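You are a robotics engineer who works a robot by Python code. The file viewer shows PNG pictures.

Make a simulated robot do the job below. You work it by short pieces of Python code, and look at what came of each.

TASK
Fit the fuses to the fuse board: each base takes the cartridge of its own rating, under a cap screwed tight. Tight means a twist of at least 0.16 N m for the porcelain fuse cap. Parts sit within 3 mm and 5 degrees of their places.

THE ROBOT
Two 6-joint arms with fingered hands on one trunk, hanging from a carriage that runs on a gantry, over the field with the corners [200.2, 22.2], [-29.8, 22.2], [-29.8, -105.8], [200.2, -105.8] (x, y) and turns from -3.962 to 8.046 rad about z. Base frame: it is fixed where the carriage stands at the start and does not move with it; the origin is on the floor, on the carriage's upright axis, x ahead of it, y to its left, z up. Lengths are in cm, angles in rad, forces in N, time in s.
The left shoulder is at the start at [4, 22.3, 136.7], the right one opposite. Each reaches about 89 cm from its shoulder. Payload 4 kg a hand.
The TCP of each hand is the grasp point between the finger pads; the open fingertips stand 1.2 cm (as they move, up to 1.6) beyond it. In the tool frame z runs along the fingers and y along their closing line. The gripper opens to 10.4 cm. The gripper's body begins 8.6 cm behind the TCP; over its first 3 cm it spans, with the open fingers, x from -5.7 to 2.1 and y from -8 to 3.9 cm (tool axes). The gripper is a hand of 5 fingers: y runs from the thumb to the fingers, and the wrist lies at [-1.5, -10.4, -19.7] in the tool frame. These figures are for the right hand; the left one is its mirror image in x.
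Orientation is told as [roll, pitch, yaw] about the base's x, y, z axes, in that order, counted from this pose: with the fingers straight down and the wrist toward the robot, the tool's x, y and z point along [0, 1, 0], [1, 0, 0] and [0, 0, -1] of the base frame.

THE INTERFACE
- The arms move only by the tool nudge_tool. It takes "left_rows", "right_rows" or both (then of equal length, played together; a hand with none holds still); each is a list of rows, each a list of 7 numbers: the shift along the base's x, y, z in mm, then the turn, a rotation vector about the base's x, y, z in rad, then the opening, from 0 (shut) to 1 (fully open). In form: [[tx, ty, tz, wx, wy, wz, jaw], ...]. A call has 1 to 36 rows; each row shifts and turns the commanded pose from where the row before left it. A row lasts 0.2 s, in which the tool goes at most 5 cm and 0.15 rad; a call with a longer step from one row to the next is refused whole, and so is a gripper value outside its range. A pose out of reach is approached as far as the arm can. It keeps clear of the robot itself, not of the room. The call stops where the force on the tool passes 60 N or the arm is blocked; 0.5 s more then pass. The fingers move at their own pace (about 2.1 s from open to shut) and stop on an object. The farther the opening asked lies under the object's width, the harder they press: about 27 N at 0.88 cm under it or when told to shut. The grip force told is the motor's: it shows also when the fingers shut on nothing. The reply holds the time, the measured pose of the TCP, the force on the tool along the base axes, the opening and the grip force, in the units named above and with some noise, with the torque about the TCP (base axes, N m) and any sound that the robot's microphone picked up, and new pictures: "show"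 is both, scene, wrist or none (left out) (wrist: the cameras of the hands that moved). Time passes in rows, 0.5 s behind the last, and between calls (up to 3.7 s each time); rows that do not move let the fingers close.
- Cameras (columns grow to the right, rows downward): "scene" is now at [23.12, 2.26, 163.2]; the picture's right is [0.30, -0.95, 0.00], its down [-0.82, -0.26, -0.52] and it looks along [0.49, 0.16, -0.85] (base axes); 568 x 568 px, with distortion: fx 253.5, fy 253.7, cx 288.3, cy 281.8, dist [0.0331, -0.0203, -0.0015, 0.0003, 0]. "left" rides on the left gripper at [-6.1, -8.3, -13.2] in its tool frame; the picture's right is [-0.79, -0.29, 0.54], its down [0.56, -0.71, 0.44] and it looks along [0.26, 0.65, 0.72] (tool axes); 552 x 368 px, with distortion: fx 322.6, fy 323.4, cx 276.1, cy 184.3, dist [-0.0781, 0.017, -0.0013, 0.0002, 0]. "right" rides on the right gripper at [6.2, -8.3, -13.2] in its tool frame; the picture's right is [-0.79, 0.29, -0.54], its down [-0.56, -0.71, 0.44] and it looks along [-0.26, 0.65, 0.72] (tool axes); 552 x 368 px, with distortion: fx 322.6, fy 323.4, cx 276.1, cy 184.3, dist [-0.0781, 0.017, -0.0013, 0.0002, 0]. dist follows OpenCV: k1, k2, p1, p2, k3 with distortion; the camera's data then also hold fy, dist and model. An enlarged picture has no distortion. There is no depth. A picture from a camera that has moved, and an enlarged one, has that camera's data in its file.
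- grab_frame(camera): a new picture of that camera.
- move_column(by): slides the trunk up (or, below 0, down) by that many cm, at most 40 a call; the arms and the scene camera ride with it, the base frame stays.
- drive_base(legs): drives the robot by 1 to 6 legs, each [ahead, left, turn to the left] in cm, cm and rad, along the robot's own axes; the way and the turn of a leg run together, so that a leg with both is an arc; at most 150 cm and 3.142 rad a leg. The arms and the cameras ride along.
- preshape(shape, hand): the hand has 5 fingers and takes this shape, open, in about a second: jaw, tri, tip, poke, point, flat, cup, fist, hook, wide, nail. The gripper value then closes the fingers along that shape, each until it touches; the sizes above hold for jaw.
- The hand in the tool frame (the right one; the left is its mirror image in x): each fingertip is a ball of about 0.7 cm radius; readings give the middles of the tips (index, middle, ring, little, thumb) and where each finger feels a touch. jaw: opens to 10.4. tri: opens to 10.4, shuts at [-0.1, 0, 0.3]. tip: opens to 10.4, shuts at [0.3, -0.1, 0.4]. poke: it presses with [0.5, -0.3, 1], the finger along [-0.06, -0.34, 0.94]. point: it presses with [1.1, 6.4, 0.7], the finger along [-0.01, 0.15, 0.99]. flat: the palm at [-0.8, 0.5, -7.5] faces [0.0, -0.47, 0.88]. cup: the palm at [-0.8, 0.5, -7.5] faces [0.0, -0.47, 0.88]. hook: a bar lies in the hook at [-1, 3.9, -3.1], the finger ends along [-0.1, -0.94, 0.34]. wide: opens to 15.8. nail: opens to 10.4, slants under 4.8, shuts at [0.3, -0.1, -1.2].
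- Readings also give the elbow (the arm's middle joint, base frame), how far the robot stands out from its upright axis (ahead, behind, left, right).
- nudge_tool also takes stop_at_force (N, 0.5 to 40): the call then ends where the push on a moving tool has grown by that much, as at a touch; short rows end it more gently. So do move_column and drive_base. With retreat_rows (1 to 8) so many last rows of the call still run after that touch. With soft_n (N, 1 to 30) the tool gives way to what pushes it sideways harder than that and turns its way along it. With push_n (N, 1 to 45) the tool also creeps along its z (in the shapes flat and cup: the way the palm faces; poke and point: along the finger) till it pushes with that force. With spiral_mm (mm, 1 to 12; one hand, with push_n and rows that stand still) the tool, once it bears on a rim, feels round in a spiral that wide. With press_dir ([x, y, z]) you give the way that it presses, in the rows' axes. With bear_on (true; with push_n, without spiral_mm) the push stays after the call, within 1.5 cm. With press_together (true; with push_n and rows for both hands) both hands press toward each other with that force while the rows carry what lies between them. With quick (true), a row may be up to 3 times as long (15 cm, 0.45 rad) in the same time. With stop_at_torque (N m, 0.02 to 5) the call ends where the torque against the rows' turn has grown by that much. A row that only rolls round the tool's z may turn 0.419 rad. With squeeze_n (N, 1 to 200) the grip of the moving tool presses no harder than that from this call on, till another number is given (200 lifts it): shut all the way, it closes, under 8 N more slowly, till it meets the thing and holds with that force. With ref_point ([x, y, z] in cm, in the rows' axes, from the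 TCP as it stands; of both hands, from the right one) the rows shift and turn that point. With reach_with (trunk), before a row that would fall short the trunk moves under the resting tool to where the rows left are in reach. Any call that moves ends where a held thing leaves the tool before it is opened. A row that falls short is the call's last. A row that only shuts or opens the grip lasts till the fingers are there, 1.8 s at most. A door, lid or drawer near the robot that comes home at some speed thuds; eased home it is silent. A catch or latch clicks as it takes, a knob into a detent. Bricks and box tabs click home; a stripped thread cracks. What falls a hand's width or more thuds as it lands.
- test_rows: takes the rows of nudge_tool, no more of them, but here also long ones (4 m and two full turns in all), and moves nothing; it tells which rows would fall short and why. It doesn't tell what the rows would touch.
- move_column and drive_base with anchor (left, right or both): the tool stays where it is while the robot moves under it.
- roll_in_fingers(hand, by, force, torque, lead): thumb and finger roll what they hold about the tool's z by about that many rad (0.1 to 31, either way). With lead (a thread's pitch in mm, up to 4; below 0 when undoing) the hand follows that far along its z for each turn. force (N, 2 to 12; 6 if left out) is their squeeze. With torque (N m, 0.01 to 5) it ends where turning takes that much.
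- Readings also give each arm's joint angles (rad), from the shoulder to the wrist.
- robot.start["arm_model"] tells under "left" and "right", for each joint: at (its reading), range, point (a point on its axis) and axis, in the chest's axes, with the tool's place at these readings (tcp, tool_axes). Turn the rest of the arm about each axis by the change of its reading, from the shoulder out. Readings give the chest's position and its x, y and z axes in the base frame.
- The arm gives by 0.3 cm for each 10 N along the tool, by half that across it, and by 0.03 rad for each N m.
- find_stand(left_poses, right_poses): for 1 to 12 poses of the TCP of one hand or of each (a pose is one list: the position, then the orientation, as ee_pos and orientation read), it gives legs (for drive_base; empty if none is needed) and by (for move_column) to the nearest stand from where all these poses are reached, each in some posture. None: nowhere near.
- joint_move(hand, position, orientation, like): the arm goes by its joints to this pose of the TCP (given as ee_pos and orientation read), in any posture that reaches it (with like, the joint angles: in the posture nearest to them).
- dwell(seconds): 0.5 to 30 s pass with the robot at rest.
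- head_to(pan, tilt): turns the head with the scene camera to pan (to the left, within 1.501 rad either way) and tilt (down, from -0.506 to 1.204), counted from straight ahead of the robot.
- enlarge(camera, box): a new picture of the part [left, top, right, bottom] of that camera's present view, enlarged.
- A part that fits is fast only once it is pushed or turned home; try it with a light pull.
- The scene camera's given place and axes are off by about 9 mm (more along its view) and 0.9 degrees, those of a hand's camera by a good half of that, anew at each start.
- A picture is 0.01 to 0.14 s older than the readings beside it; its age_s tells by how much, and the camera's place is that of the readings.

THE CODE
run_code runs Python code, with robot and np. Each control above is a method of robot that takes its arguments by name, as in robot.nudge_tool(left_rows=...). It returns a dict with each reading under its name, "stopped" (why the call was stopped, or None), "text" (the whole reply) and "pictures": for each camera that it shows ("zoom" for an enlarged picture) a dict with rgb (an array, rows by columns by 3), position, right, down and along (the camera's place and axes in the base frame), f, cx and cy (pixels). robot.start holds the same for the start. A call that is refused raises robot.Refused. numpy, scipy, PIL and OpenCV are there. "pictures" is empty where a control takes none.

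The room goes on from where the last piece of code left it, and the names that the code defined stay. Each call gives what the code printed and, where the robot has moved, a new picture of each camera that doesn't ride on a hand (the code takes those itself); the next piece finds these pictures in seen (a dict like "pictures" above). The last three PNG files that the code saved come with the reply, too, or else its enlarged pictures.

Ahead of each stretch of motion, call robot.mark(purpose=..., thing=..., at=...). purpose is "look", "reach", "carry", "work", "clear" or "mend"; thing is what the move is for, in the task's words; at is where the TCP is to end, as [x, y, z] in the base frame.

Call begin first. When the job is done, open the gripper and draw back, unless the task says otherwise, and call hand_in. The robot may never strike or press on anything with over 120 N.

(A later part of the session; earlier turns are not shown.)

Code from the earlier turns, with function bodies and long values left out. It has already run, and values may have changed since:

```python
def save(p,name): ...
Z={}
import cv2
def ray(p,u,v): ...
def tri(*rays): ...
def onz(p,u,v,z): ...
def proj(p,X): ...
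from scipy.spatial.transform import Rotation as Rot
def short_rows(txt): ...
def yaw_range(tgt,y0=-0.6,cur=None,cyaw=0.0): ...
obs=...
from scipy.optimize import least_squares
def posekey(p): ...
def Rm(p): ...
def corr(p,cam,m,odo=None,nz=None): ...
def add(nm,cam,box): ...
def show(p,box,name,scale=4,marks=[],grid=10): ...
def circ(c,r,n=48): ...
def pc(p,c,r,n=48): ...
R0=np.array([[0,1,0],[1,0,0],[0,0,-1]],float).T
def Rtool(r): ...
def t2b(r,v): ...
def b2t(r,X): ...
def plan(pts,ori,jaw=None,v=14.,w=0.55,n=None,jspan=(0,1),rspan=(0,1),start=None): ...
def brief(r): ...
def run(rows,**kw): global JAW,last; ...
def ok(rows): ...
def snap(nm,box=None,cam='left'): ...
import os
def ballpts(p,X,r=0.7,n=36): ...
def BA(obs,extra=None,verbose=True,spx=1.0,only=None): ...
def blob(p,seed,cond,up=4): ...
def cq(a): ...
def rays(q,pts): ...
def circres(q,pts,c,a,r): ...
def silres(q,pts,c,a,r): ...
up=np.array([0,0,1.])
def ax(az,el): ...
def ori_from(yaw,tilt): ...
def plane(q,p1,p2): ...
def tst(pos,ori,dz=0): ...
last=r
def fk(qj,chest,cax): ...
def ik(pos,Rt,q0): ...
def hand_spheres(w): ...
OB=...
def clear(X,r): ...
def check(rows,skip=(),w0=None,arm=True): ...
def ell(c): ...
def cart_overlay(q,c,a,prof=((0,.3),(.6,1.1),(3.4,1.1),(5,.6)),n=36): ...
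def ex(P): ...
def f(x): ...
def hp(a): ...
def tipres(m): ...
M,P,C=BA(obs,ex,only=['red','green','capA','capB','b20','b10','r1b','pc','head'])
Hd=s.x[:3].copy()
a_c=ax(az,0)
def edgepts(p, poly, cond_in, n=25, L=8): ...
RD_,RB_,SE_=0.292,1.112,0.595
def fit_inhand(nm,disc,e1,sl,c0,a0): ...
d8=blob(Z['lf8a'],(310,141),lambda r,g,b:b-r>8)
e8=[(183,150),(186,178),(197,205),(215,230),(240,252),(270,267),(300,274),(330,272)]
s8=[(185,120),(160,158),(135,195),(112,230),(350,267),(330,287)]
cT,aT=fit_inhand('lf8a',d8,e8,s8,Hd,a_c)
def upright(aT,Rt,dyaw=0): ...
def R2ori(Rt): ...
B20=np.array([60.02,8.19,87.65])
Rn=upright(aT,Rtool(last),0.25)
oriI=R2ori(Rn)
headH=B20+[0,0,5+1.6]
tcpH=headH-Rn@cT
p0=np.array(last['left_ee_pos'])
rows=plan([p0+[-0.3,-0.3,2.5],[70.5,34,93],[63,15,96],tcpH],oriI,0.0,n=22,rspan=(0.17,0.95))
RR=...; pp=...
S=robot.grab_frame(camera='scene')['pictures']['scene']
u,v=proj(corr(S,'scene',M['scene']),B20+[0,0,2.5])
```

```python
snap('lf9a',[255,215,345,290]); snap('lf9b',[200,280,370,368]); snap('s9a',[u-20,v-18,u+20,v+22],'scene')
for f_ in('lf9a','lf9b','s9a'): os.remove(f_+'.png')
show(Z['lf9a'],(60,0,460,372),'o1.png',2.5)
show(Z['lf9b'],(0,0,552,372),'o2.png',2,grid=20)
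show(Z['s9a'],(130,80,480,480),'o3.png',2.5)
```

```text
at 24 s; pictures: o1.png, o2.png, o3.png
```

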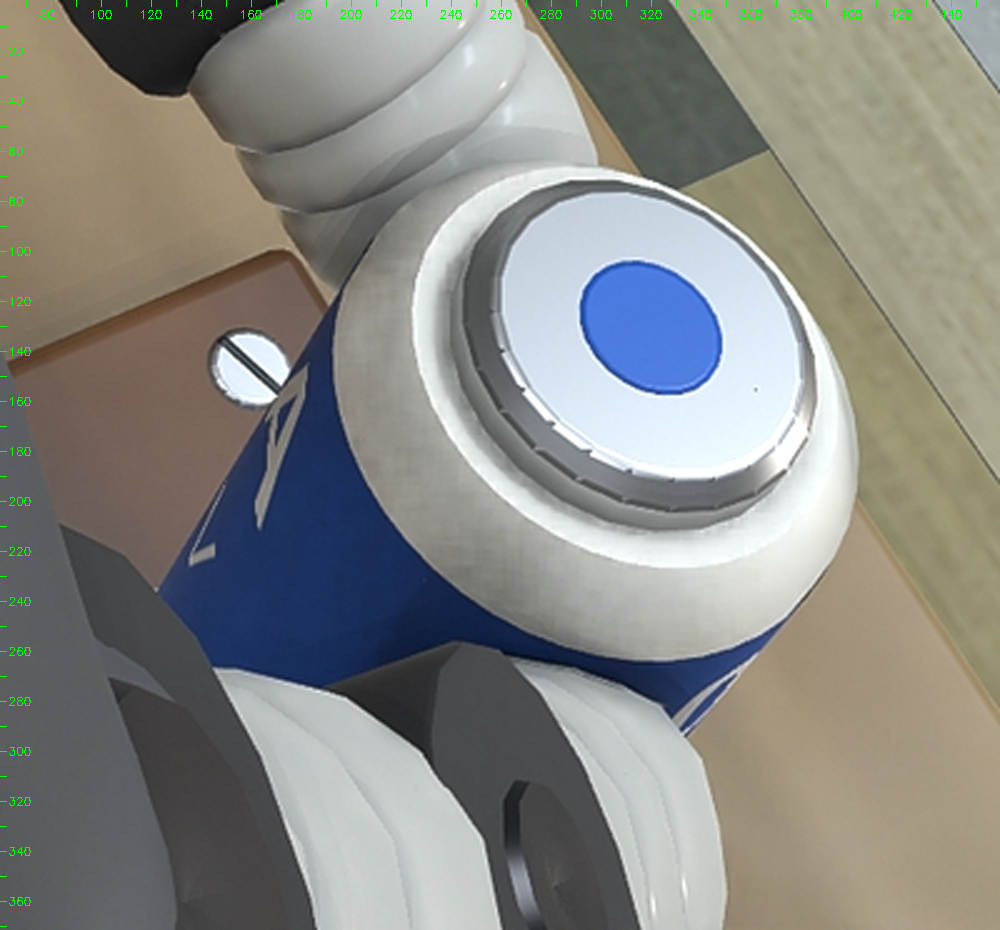

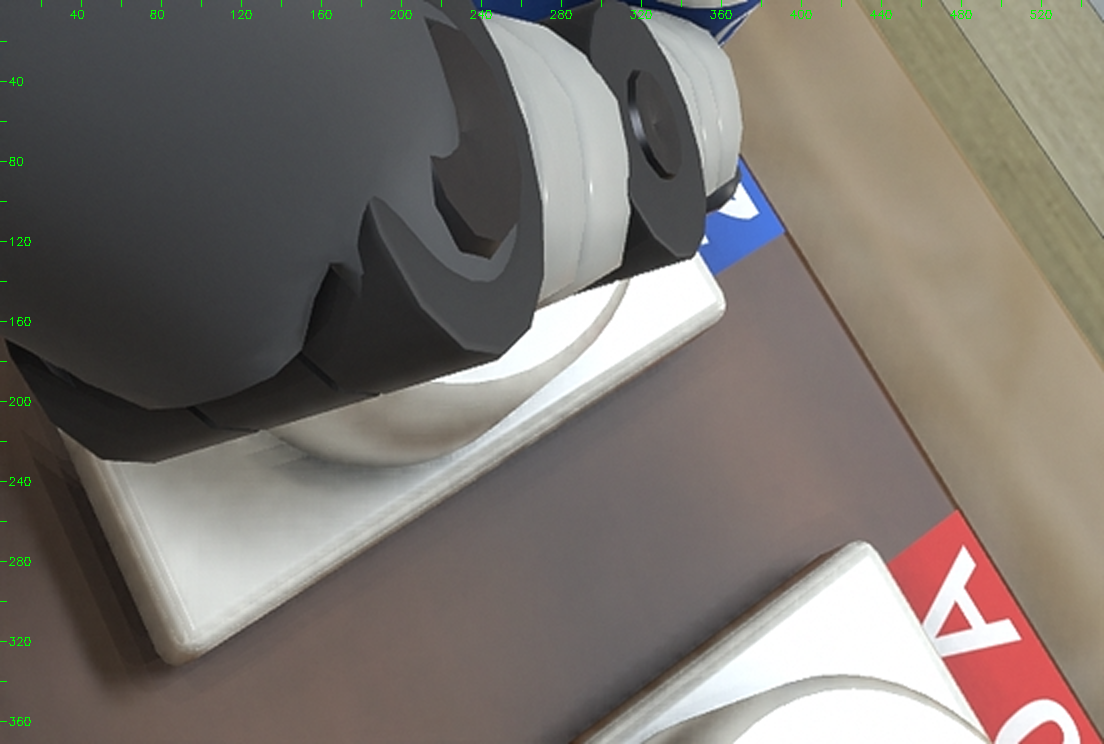

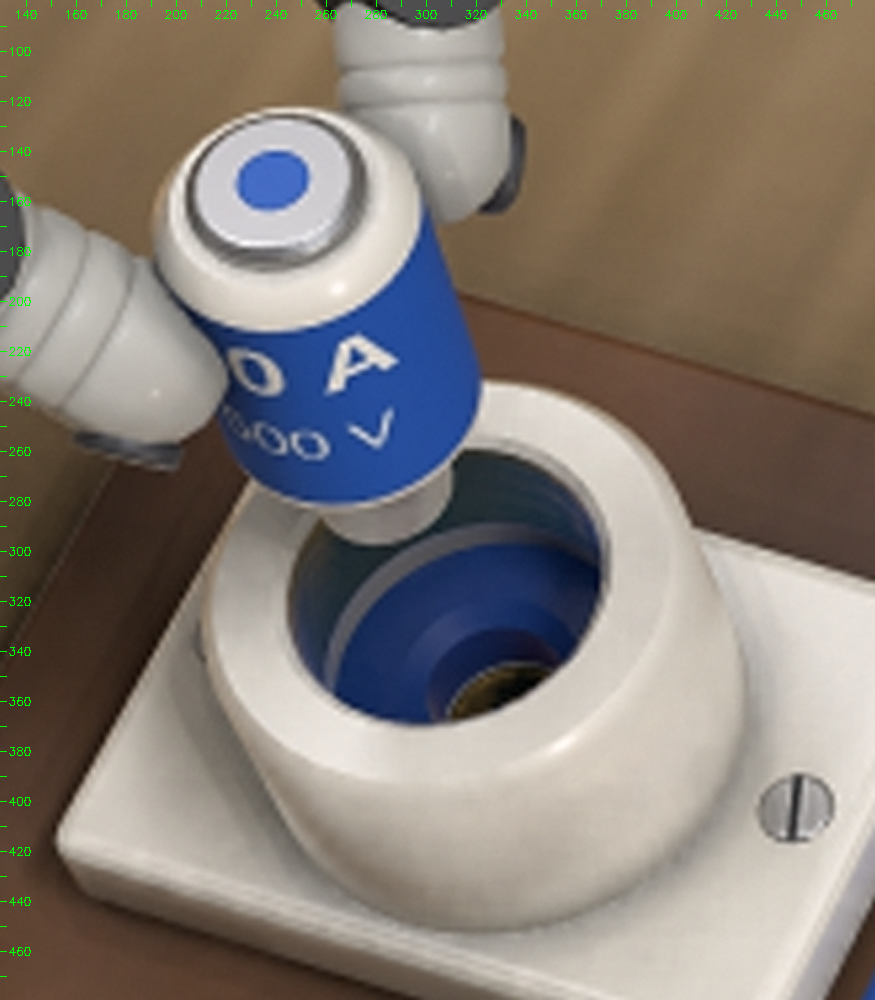

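```python
d9=blob(Z['lf9a'],(320,130),lambda r,g,b:b-r>80); ds9=blob(Z['s9a'],(239,152),lambda r,g,b:b-r>70)
obs['h9']=[('lf9a',*ell(d9)),('s9a',*ell(ds9))]
obs['s2']+=[('lf9a',159.5,147),('s9',490.5,318)]
obs['p20']+=[('s9a',448,403)]
def corner(a,u,v,w=4):
    g=cv2.cvtColor(Z[a]['rgb'],cv2.COLOR_RGB2GRAY); c=cv2.cornerSubPix(g,np.float32([[[u,v]]]),(w,w),(-1,-1),(3,40,.01))[0,0]; return (a,float(c[0]),float(c[1]))
obs['lb']=[('lf9b',392,116),('s9',441.5,467),('b1',414,226.5),('b',385,219.5)]
obs['lr']=[('lf9b',478.5,254),('b1',381,306),('b',364,295)]
obs.pop('b20');obs.pop('b10')
M,P,C=BA(obs,ex,only=['red','capA','capB','r1b','h9','s2','p20','lb','lr'])
def autocirc(a,c,r,L=5,n=36,ang=None,ch=lambda r,g,b:r+g+b):
    q=cq(a); t=np.linspace(0,2*np.pi,n,endpoint=False) if ang is None else np.linspace(*ang,n)
    pts=np.array([proj(q,np.array(c)+r*np.array([np.cos(x),np.sin(x),0])) for x in t]); cc=proj(q,c)
    nn=pts-cc; nn/=np.linalg.norm(nn,axis=1)[:,None]
    return edgepts(Z[a],list(zip(pts,nn)),ch,L=L)
def fitcirc(views,c0,r0,L=5):
    c=np.array(c0,float); r=r0
    for it in range(2):
        E={a:autocirc(a,c,r,L,ang=an) for a,an in views.items()}
        s=least_squares(lambda x:np.concatenate([circres(cq(a),E[a],x[:3],up,x[3]) for a in E]),[*c,r],loss='soft_l1',f_scale=0.02)
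        c=s.x[:3]; r=s.x[3]
    print('circle',c,round(r,3),'rms',np.median(np.abs(s.fun)).round(3)); return c,r,E
c20,r20,E=fitcirc({'b':None,'b1':None,'s9a':(2.2,6.6)},[60,8.2,87.6],1.42)
c10,r10,E=fitcirc({'b':None,'b1':None,'s9':(-0.7,2.0)},[52.4,8.2,87.6],1.42)
e9=[(193,135),(195,160),(204,187),(220,212),(245,238),(280,257),(320,264),(355,257)]
s9_=[(190,122),(165,163),(145,197),(127,229),(365,256),(340,287)]
cT2,aT2=fit_inhand('lf9a',d9,e9,s9_,P['h9'],-up)
p,Rt=hp('lf9a'); hd=p+Rt@cT2; aw=Rt@aT2
print('hand-ee',p-last['left_ee_pos'])
show(Z['s9a'],(130,80,480,480),'o3.png',2.5,cart_overlay(cq('s9a'),hd,aw,prof=((0,.3),(.6,1.11),(3.5,1.11),(5,.6)))+pc(cq('s9a'),c20,r20))
```

```text
chi2 89.8 dof 116
scene [1.   0.12 0.02] [ 0.98  5.22 -1.51] left [-0.55 -0.12  0.32] [  5.68  -2.37 -12.99] sd [0.06 0.05 0.08] odo [ 0.04 -0.01] -0.8238704072733083
tips [ 0.    0.   -0.04 -0.07 -0.03  0.01  0.    0.01 -0.06 -0.02 -0.01 -0.04
  0.1   0.08  0.01 -0.04 -0.02  0.04  0.06  0.07  0.07]
red [57.53 18.94 87.2 ] sd [0.06 0.06 0.08] res [0.7, 0.8, 0.5, 0.2]
capA [45.07  8.65 86.46] sd [0.08 0.09 0.19] res [0.0, 0.0]
capB [44.01 28.39 86.4 ] sd [0.08 0.11 0.19] res [0.5, 0.5]
s2 [64.    3.62 83.6 ] sd [0.06 0.07 0.11] res [0.1, 0.5, 0.2, 0.7]
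p20 [60.09  5.32 84.89] sd [0.09 0.09 0.18] res [0.5, 0.6, 0.5]
r1b [65.83 25.98 82.2 ] sd [0.06 0.05 0.08] res [0.9, 0.2]
h9 [60.28  8.12 94.43] sd [0.05 0.06 0.08] res [0.2, 0.4]
lb [58.11  2.93 83.7 ] sd [0.06 0.07 0.11] res [0.4, 1.3, 1.8, 1.5]
lr [54.53  2.89 83.65] sd [0.06 0.08 0.11] res [0.1, 0.5, 0.6]
circle [60.22  8.34 87.22] 1.413 rms 0.02
circle [52.62  8.37 87.24] 1.424 rms 0.017
head [60.32  8.1  94.41] axis [-0.039, 0.004, -0.999] chi 8.1 47 | tool head [-1.49 -0.16 -0.27] axis [0.757, 0.114, 0.644]
hand-ee [0.18 0.09 0.08]
at 24 s; pictures: o3.png
```

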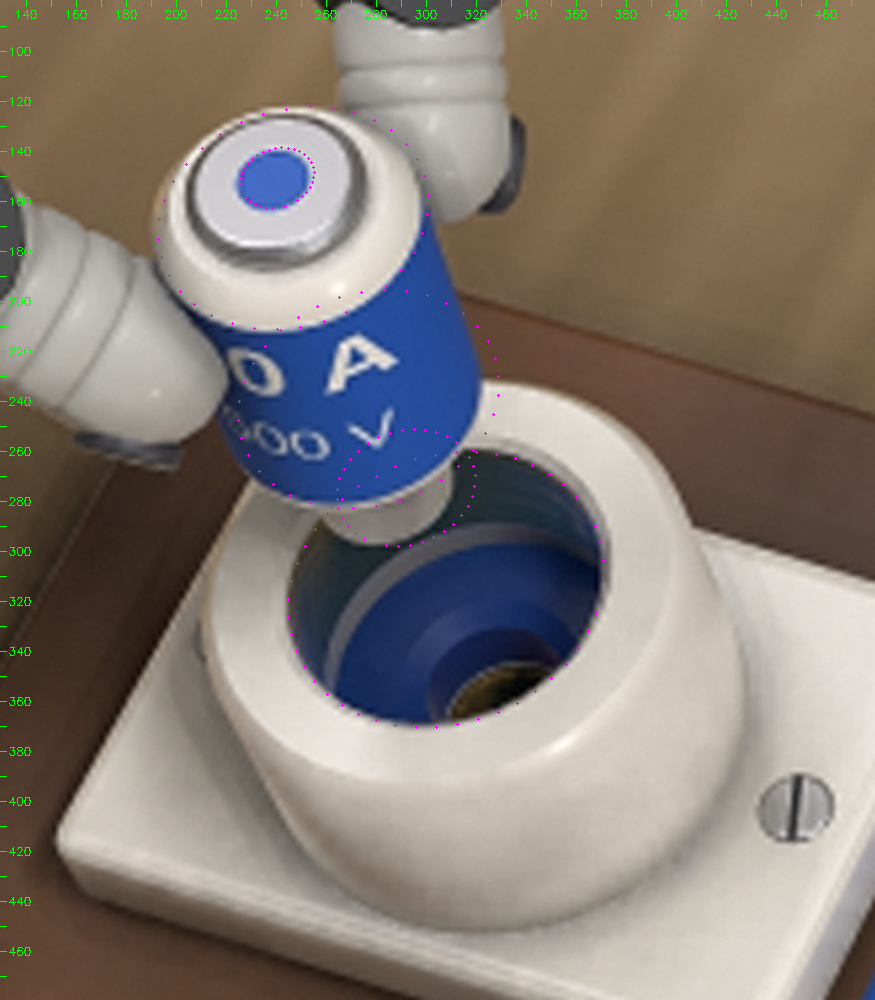

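```python
scr=np.array([P[k] for k in('s1','s2','s3','s4')]); bc=scr.mean(0); ex_=(scr[0]+scr[1]-scr[2]-scr[3]); ex_/=np.linalg.norm(ex_); print(bc,ex_.round(4).tolist(),P['p20'],P['p10'])
co20,ro,E=fitcirc({'b':(-1.6,1.6),'b1':(-1.0,2.2),'s9a':(-0.9,0.3)},[60.1,8.25,87.45],2.07,L=4)
co10,ro,E=fitcirc({'b':(-1.6,1.6),'b1':(-1.0,2.2),'s9':(-0.7,2.0)},[52.5,8.25,87.45],2.07,L=4)
qs=cq('s9a'); ql=cq('lf9a')
sS=[(302.5,168),(312,200),(321,232)]; eS1=[(298,168),(292,187),(275,203),(250,211.5),(228,211),(210,204)]; eS2=[(321.5,243),(315,257),(298,272),(275,281),(255,281),(235,272)]; eS3=[(309,279),(300,291),(283,297),(268,294)]
def f(x):
    c=x[:3]; a=np.array([x[3],x[4],-1]); a/=np.linalg.norm(a)
    return np.r_[circres(ql,d9[::20],c,a,RD_)/0.02,circres(ql,e9,c+a*SE_,a,RB_)/0.015,silres(ql,s9_,c,a,RB_)/0.015,
      circres(qs,ds9[::20],c+x[6:9],a,RD_)/0.02,silres(qs,sS,c+x[6:9],a,RB_)/0.02,circres(qs,eS1,c+x[6:9]+a*SE_,a,RB_)/0.02,circres(qs,eS2,c+x[6:9]+a*3.52,a,RB_)/0.02,circres(qs,eS3,c+x[6:9]+a*5,a,x[5])/0.02,x[6:9]/0.04]
s=least_squares(f,[*hd,0,0,.6,0,0,0]); print(s.x.round(3).tolist(),2*s.cost,len(s.fun))
hd=s.x[:3]+s.x[6:9]/2; aw=np.array([s.x[3],s.x[4],-1]); aw/=np.linalg.norm(aw); print(hd,hd+5*aw)
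```

```text
[56.34  8.24 83.6 ] [1.0, -0.0038, 0.0001] [60.09  5.32 84.89] [52.56  5.38 84.76]
circle [60.28  8.34 87.14] 2.121 rms 0.024
circle [52.64  8.34 87.3 ] 2.103 rms 0.033
[60.313, 8.088, 94.394, -0.045, 0.04, 0.597, -0.008, 0.047, -0.011] 63.988064101263696 83
[60.31  8.11 94.39] [60.09  8.31 89.4 ]
at 24 s; pictures: none, as the robot has not moved
```

```python
B20=np.array([60.15,8.25,87.4]); B10=np.array([52.55,8.27,87.4])
p,Rt=hp('lf9a'); cT=Rt.T@(hd-p); aT=Rt.T@aw
def insert_rows(a,cT,aT,B,z_mid,z_slow,z_end,jaw=0.0,n1=4,fast=0.5,slow=0.12):
    p,Rt=hp(a); Rn=upright(aT,Rt); rv=Rot.from_matrix(Rn@Rt.T).as_rotvec()
    t1=np.array([B[0],B[1],z_mid])-Rn@cT; d=(t1-p)*10
    wts=np.array([0.35,0.35,0.2,0.1]); wz=np.array([0.12,0.24,0.32,0.32])
    rows=[[d[0]*w,d[1]*w,d[2]*k,*(rv*w),jaw] for w,k in zip(wts,wz)]
    n=int(np.ceil((z_mid-z_slow)/fast)); rows+=[[0,0,-(z_mid-z_slow)*10/n,0,0,0,jaw]]*n
    n=int(np.ceil((z_slow-z_end)/slow)); rows+=[[0,0,-(z_slow-z_end)*10/n,0,0,0,jaw]]*n
    print('shift mm',d,'rot',rv.round(3).tolist())
    return [[float(v) for v in r_] for r_ in rows]
rows=insert_rows('lf9a',cT,aT,B20,93.0,90.5,89.3)
check(rows,w0=2.2)
if ok(rows):
    run(rows,stop_at_force=3)
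    snap('lf10a',[255,215,345,290]); snap('s10',[u-24,v-18,u+24,v+30],'scene')
    p,Rt=hp('lf10a'); print('head by hand',p+Rt@cT)
```

```text
shift mm [ -1.     0.86 -14.07] rot [-0.04, -0.045, -0.0]
clearances (cm,row,sphere) {'b20': (-0.67, 19, 3), 'board': (2.02, 19, 13)} forearm 6.1 q [ 0.36  0.59  0.    1.35  1.5  -1.44 -0.07]
t 27.2 stop stopped in row 12 (left hand): the force on the tool changed by as much as was asked; the commanded pose now lies on the row's line, as far along as the tool got pos [60.19, 8.85, 89.1] ori [-0.9, 0.1, -0.316] F [-0.3, 0.1, 1.3] T [-0.01, 0.03, 0.03] w 1.6 g 15.0
    left_fingertips: [[-0.69, 1.37, 0.44], [0.93, -0.29, -5.73], [2.68, -0.37, -6.66], [4.29, -0.77, -7.15], [-0.06, -1.6, 0.32]]
    left_touch: [[-0.71, 0.93, 0.34], -, -, -, [-0.16, -1.07, 0.4]]
    left joints allow a turn about the tool's z of: [0.698, -1.222]
    stopped in row 12 (left hand): the force on the tool changed by as much as was asked; the commanded pose now lies on the row's line, as far along as the tool got
head by hand [60.03  8.2  90.54]
at 27 s; pictures: scene, lf10a.png, s10.png
```

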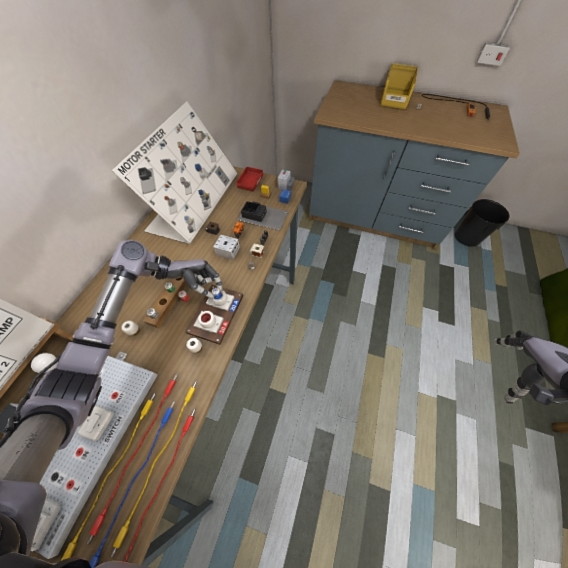

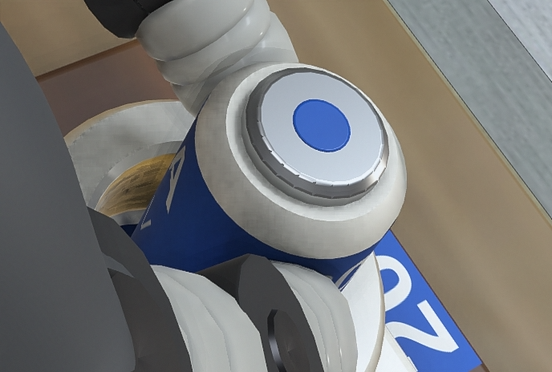

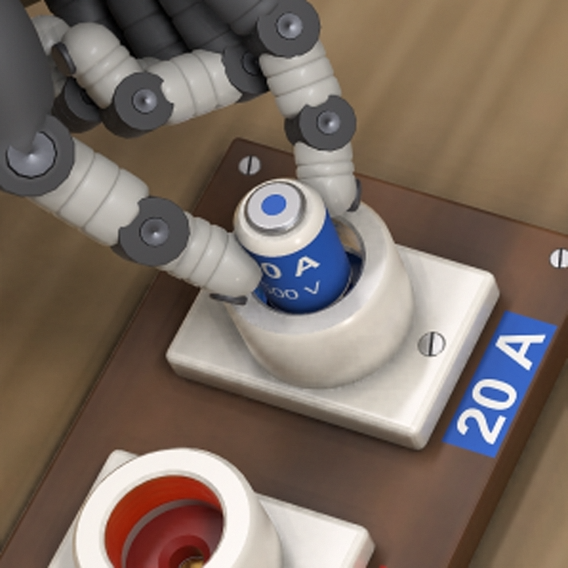

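```python
def fitzr(a,pts,B,z0,r0):
    s=least_squares(lambda x:circres(cq(a),pts,np.array([B[0],B[1],x[0]]),up,x[1]),[z0,r0]); print(a,s.x.round(2),np.abs(s.fun).max().round(3))
fitzr('s9a',[(301,366),(300.5,356),(305,346),(316,337),(333,331),(345,333),(352,339)],B20,85.5,.65)
fitzr('s9a',[(307.5,365),(312,357),(322,350),(335,345.5),(348,344.5)],B20,85,.65)
S=robot.grab_frame(camera='scene')['pictures']['scene']; u1,v1=proj(corr(S,'scene',M['scene']),B10+[0,0,-1])
snap('s10b',[u1-12,v1-12,u1+12,v1+12],'scene')
q=cq('s10b')
show(Z['s10b'],(140,140,430,430),'o1.png',3,pc(q,B10,1.42)+pc(q,[*B10[:2],85.55],.47)+pc(q,[*B10[:2],85.0],.47))
q=cq('b')
show(Z['b'],(240,70,335,165),'o2.png',8,pc(q,B20,1.42)+pc(q,[*B20[:2],85.55],.65)+pc(q,[*B20[:2],85.0],.65))
os.remove('s10b.png')
```

```text
s9a [85.35  0.67] 0.025
s9a [84.47  0.79] 0.015
at 27 s; pictures: o1.png, o2.png
```

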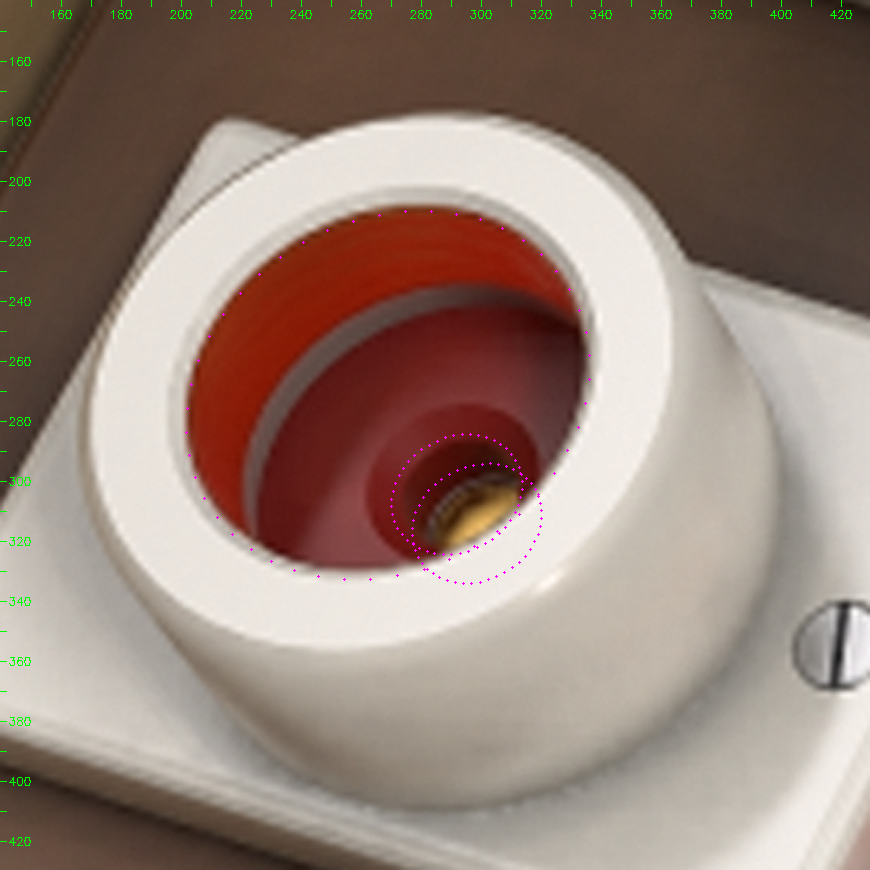

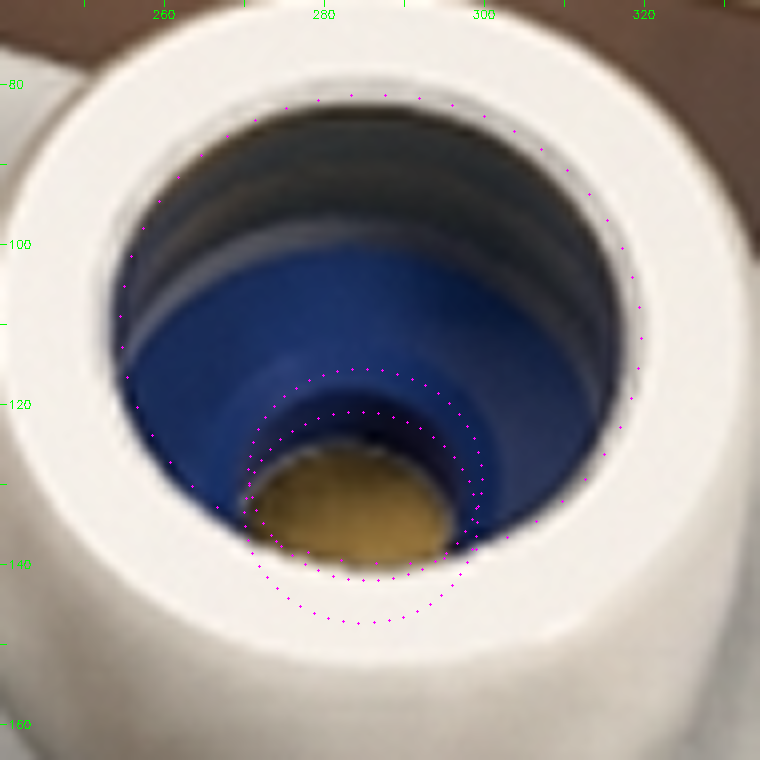

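```python
snap('s10a',[u-14,v-10,u+16,v+20],'scene'); os.remove('s10a.png')
def refine_cart(a,c,aw,parts):
    # parts: list of ('c',s,r,(t0,t1)) for circle arcs facing the camera or ('s',side,(s0,s1)) for outline
    q=cq(a); d=q['position']-c; e1=d-(d@aw)*aw; e1/=np.linalg.norm(e1); e2=np.cross(aw,e1); out=[]
    for pt in parts:
        if pt[0]=='c':
            _,s_,r,(t0,t1)=pt; T=np.linspace(t0,t1,9); X=[c+aw*s_+r*(np.cos(t)*e1+np.sin(t)*e2) for t in T]
            U=np.array([proj(q,x) for x in X]); tn=np.gradient(U,axis=0); nn=np.c_[tn[:,1],-tn[:,0]]
        else:
            _,sd,(s0,s1)=pt; dist=np.linalg.norm(d-(d@aw)*aw); t=sd*np.arccos(RB_/dist)
            U=np.array([proj(q,c+aw*s_+RB_*(np.cos(t)*e1+np.sin(t)*e2)) for s_ in np.linspace(s0,s1,6)]); tn=np.gradient(U,axis=0); nn=np.c_[tn[:,1],-tn[:,0]]
        nn/=np.linalg.norm(nn,axis=1)[:,None]
        out.append(edgepts(Z[a],list(zip(U,nn)),HUE,L=9))
    return out
HUE=lambda r,g,b:(b-r)/(r+g+b+30)
p,Rt=hp('lf10a'); hd=p+Rt@cT; aw=Rt@aT
pl=[('c',SE_,RB_,(-1.2,1.2)),('s',1,(0.8,1.6)),('s',-1,(0.8,1.6))]
EL=refine_cart('lf10a',hd,aw,pl); ES=refine_cart('s10a',hd,aw,[('c',SE_,RB_,(-1.3,0.9)),('s',-1,(0.8,3.0))])
show(Z['lf10a'],(60,0,460,372),'o1.png',2.5,np.vstack(EL))
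show(Z['s10a'],(130,80,480,480),'o2.png',2.5,list(np.vstack(ES))+pc(cq('s10a'),B20,1.42))
```

```text
at 27 s; pictures: o1.png, o2.png
```

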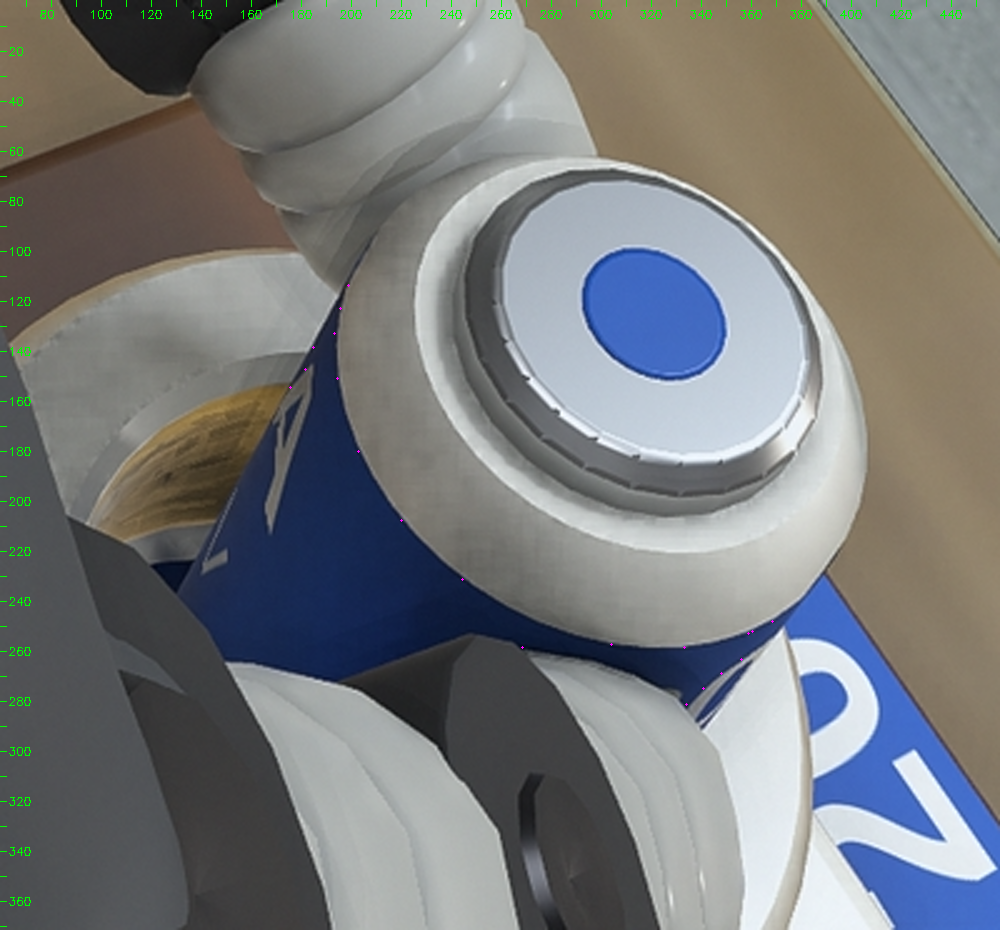

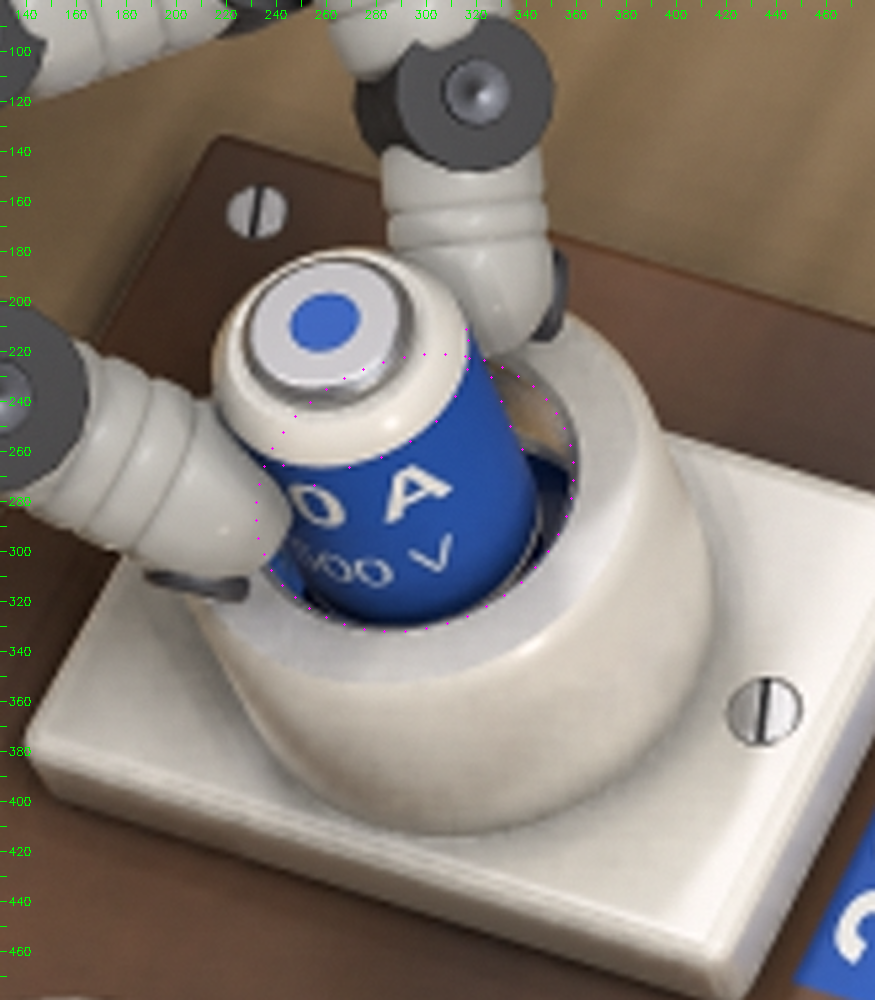

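```python
ql=cq('lf10a'); qs=cq('s10a')
rin_l=[(88,200),(110,168),(145,147),(180,140)]; rout_l=[(66,141),(100,117),(140,104.5),(178,102),(374,255),(381,290),(382,325),(375,360)]
rin_s=[(351,238),(361,262),(357.5,287),(340,311),(310,328),(285,331),(260,326),(243,313)]
qb=cq('s10b'); rin_b=[(196,275),(205,243),(232,215),(275,202),(310,208),(333,235),(337,265),(325,298),(295,322),(255,330),(220,322),(202,302)]
rout_b=[(170,280),(182,235),(215,200),(280,180),(330,190),(360,230),(360,280),(335,322),(295,348),(250,355),(205,345),(177,315)]
def f(x):
    c=x[:3]; c2=c+[-7.6,0.03,0]
    return np.r_[circres(ql,rin_l,c,up,x[3]),circres(ql,rout_l,c,up,x[4]),circres(qs,rin_s,c,up,x[3]),circres(qb,rin_b,c2,up,x[3]),circres(qb,rout_b,c2,up,x[4])]
s=least_squares(f,[*B20,1.5,2.0]); print(s.x.round(3).tolist(),np.abs(s.fun).max()); Bfit=s.x[:3]
dL=blob(Z['lf10a'],(321,125),lambda r,g,b:b-r>70); dS=blob(Z['s10a'],(259,208),lambda r,g,b:b-r>70)
sl_l=[(198.5,114),(185,140),(160,185),(135,230),(368,248),(345,282)]
e1s=[(316,222),(309,240),(293,256),(270,265),(250,266),(235,262)]; sl_s=[(320,216),(330,241),(340,264)]; e2s=[(344,283),(340,300),(328,314)]
def f(x):
    c=x[:3]; a=np.array([x[3],x[4],-1]); a/=np.linalg.norm(a)
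    return np.r_[circres(ql,dL[::20],c,a,RD_)/0.02,circres(ql,EL[0],c+a*SE_,a,RB_)/0.015,silres(ql,sl_l,c,a,RB_)/0.015,
      circres(qs,dS[::20],c,a,RD_)/0.02,silres(qs,sl_s,c,a,RB_)/0.02,circres(qs,e1s,c+a*SE_,a,RB_)/0.02,circres(qs,e2s,c+a*3.52,a,RB_)/0.02]
s=least_squares(f,[*hd,0,0]); print(s.x.round(3).tolist(),2*s.cost,len(s.fun))
hd=s.x[:3]; aw=np.array([s.x[3],s.x[4],-1]); aw/=np.linalg.norm(aw); print('head-B',hd-Bfit,'tip-B',hd+5*aw-Bfit,'pinch-B',hd+1.35*aw-Bfit)
```

```text
[60.144, 8.214, 87.636, 1.495, 2.05] 0.06855774925582026
[60.04, 8.242, 90.693, -0.042, -0.011] 145.26172444783145 74
head-B [-0.1   0.03  3.06] tip-B [-0.32 -0.03 -1.94] pinch-B [-0.16  0.01  1.71]
at 27 s; pictures: none, as the robot has not moved
```

```python
B20=Bfit.copy(); B10=Bfit+[-7.6,0.03,0]
p,Rt=hp('lf10a'); cT=Rt.T@(hd-p); aT=Rt.T@aw
Rn=upright(aT,Rt); rv=Rot.from_matrix(Rn@Rt.T).as_rotvec()*0.8; Rn=Rot.from_rotvec(rv).as_matrix()@Rt
d=(np.array([B20[0],B20[1],hd[2]])-Rn@cT-p)*10; print(d,rv)
rows=[[d[0]/2,d[1]/2,d[2]/2,*(rv/2),0]]*2+[[0,0,-1.2,0,0,0,0]]*11
rows=[[float(v) for v in r_] for r_ in rows]
run(rows,stop_at_force=3)
snap('lf11a',[255,215,345,290]); snap('s11a',[u-14,v-10,u+16,v+20],'scene')
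p,Rt=hp('lf11a'); print('head by hand',p+Rt@cT)
```

```text
[ 1.55 -0.14  0.15] [ 0.01 -0.03 -0.  ]
t 29.5 stop stopped in row 9 (left hand): the force on the tool changed by as much as was asked; the commanded pose now lies on the row's line, as far along as the tool got pos [60.31, 8.69, 88.44] ori [-0.876, 0.068, -0.316] F [-1.2, 0.4, 0.6] T [0.03, 0.04, 0.0] w 1.67 g 14.7
    left_fingertips: [[-0.69, 1.37, 0.44], [0.93, -0.29, -5.73], [2.68, -0.37, -6.66], [4.29, -0.77, -7.15], [0.02, -1.58, 0.2]]
    left_touch: [[-0.64, 1.0, 0.41], -, -, -, [-0.12, -1.18, 0.4]]
    left joints allow a turn about the tool's z of: [0.698, -1.396]
    stopped in row 9 (left hand): the force on the tool changed by as much as was asked; the commanded pose now lies on the row's line, as far along as the tool got
head by hand [60.11  7.95 90.01]
at 29 s; pictures: scene, lf11a.png, s11a.png
```

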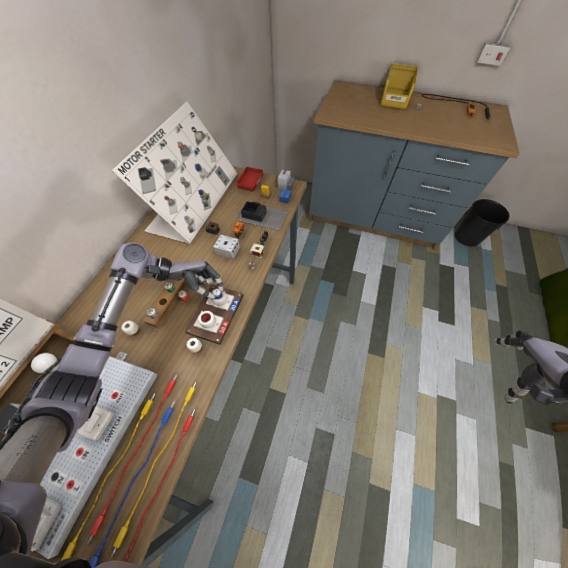

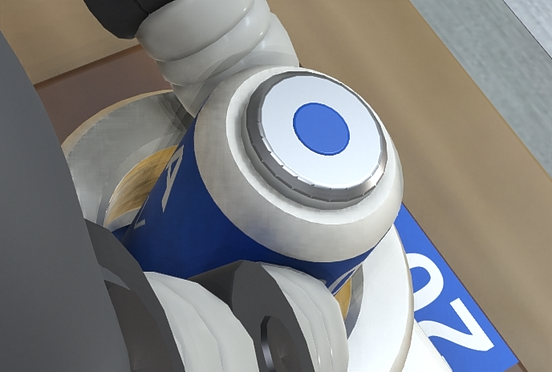

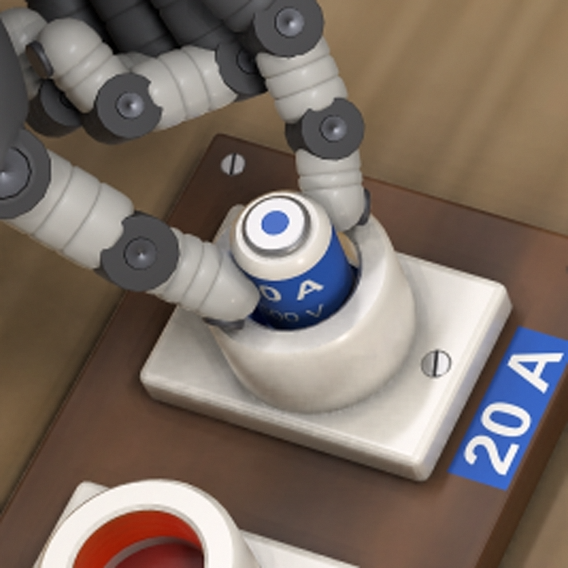

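```python
robot.mark(purpose='clear',thing='20 A cartridge',at=[60.3,8.7,92.0])
run([[0,0,0,0,0,0,0.36]])
snap('lf12a',[255,215,345,290]); snap('s12a',[u-14,v-10,u+16,v+20],'scene')
def head_from(al,as_,cond,guess):
    o=[]
    for a in (al,as_):
        o.append(ray(cq(a),*ell(blob(Z[a],proj(cq(a),guess),cond))))
    return tri(*o)
BL=lambda r,g,b:b-r>70
print('before',head_from('lf11a','s11a',BL,[60.11,8.0,90.0]))
try: print('after',head_from('lf12a','s12a',BL,[60.13,8.1,89.85]))
except Exception as e: print('no',e)
```

```text
t 31.1 stop None pos [60.32, 8.67, 88.42] ori [-0.876, 0.066, -0.315] F [-0.3, 0.0, 0.0] T [0.02, -0.03, -0.02] w 3.97 g 0.0
    left_mean force: [0.05, 0.07, 0.11]
    left_fingertips: [[-0.82, 2.49, 0.47], [1.0, -0.36, -4.78], [2.58, -0.71, -5.61], [4.22, -0.89, -6.22], [-0.05, -2.71, 0.26]]
    left joints allow a turn about the tool's z of: [0.698, -1.396]
before (array([60.06,  8.04, 90.09]), [0.01, 0.01])
after (array([60.1 ,  8.2 , 89.91]), [0.01, 0.01])
at 31 s; pictures: scene, lf12a.png, s12a.png
```

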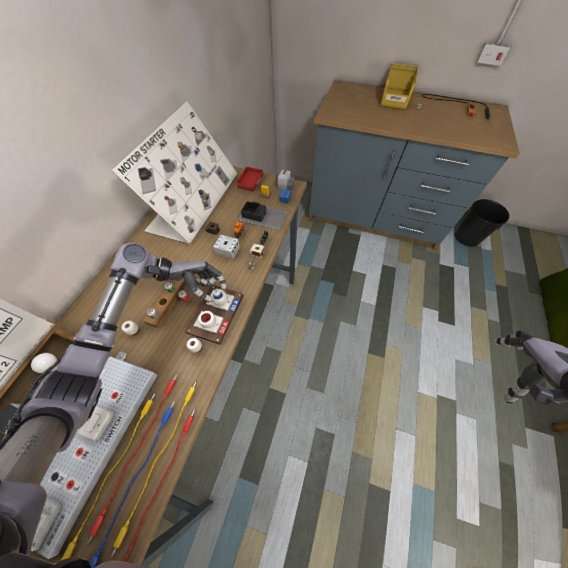

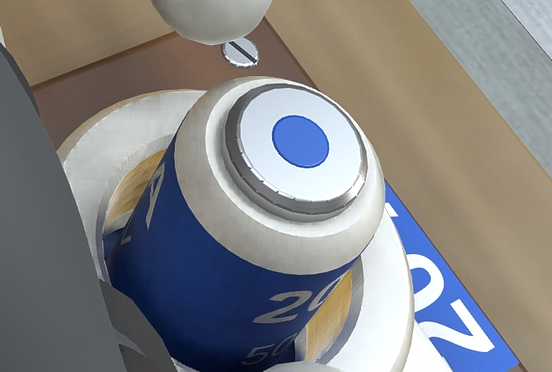

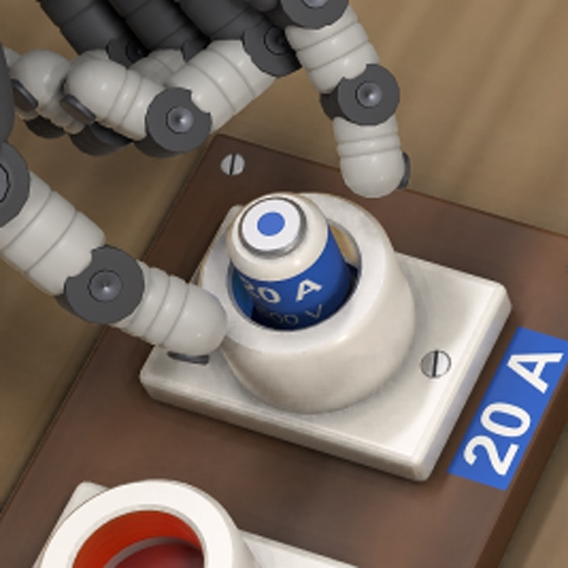

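```python
B20=np.array([60.12,8.21,87.64]); B10=B20+[-7.6,0.03,0]
OB['blue']=(60.1,8.2,1.12,89.95)
RED=P['red'].copy(); PM=np.array([-0.375,-0.02,0.35])
oriR=[0,0,-0.55]; RR=Rot.from_euler('xyz',oriR).as_matrix()@R0
tcpR=RED+[0,0,-1.2]-RR@PM; print(tcpR)
p0=np.array(last['left_ee_pos'])
hov=tcpR+[-0.1,0.05,3.6]
rows=plan([p0+[0,0.3,2.2],p0+[-0.5,3,4.6],hov+[0.3,-1.8,2.0],hov],oriR,0.38,n=15,rspan=(0.15,0.95))
check(rows)
robot.mark(purpose='reach',thing='10 A cartridge',at=[float(x) for x in tcpR])
if ok(rows):
    run(rows)
    snap('lf13'); 
    S=robot.grab_frame(camera='scene')['pictures']['scene']; u,v=proj(corr(S,'scene',M['scene']),RED); 
    snap('s13',[u-20,v-22,u+20,v+18],'scene')
```

```text
[57.74 19.25 86.35]
clearances (cm,row,sphere) {'b20': (0.48, 0, 3), 'blue': (0.62, 0, 3), 'b10': (2.79, 0, 3), 'red': (2.06, 14, 3)} forearm 7.2 q [ 0.08  0.83  0.    1.84  1.08 -1.23 -0.36]
t 34.4 stop None pos [57.43, 19.46, 90.06] ori [-0.011, 0.004, -0.547] F [0.3, -1.1, 0.3] T [0.04, -0.02, -0.01] w 3.97 g 0.0
    left_fingertips: [[-0.82, 2.49, 0.47], [0.99, -0.34, -4.72], [2.58, -0.71, -5.61], [4.14, -1.01, -6.23], [-0.05, -2.71, 0.26]]
    left joints allow a turn about the tool's z of: [1.047, -2.269]
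at 34 s; pictures: scene, lf13.png, s13.png
```

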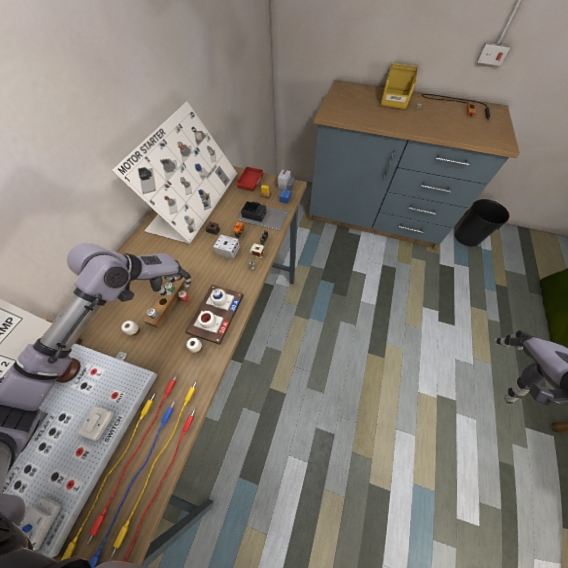

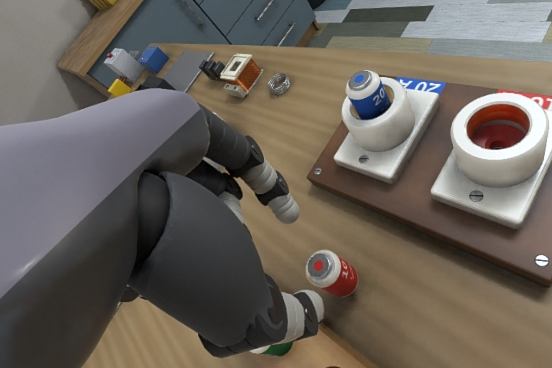

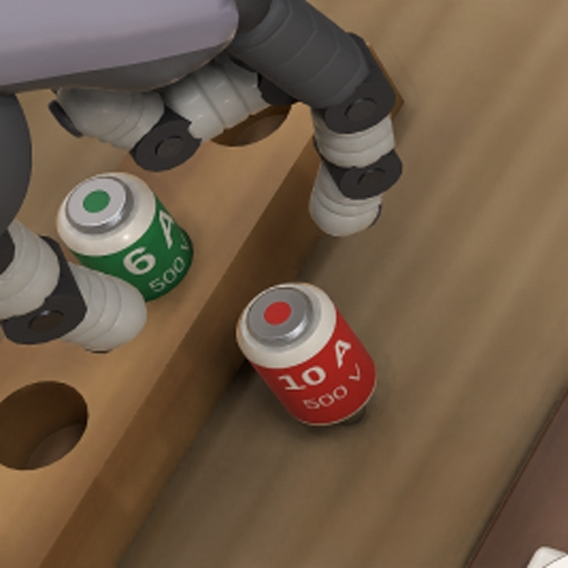

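```python
snap('lf13a',[285,235,375,305]); snap('lf13b',[300,60,450,190]); snap('lf13c',[425,85,552,200]); snap('lf13d',[460,180,552,280])
for f_ in 'abcd': os.remove('lf13'+f_+'.png')
RDc=lambda r,g,b:r-g>70
def dot(a,X,cond): return (a,*ell(blob(Z[a],proj(cq(a),X),cond)))
obs['red']+=[dot('lf13a',RED,RDc),dot('s13',RED,RDc)]
H20=[60.1,8.2,89.91]
obs['h20']=[dot('lf13b',H20,BL),dot('lf12a',H20,BL),dot('s12a',H20,BL)]
print(obs['red'][-2:],[proj(cq(a),RED) for a in('lf13a','s13')])
show(Z['lf13b'],(0,0,552,372),'o1.png',2,[proj(cq('lf13b'),P['s1'])]+pc(cq('lf13b'),B20,2.05),grid=20)
show(Z['lf13c'],(0,0,552,372),'o2.png',2,pc(cq('lf13c'),B10,1.495)+pc(cq('lf13c'),B10,2.05),grid=20)
show(Z['lf13d'],(0,0,552,372),'o3.png',2,[proj(cq('lf13d'),P['s4'])],grid=20)
```

```text
[('lf13a', 212.39016723632812, 159.1395263671875), ('s13', 277.133544921875, 312.697265625)] [array([211.44, 162.84]), array([276.94, 313.27])]
at 34 s; pictures: o1.png, o2.png, o3.png
```

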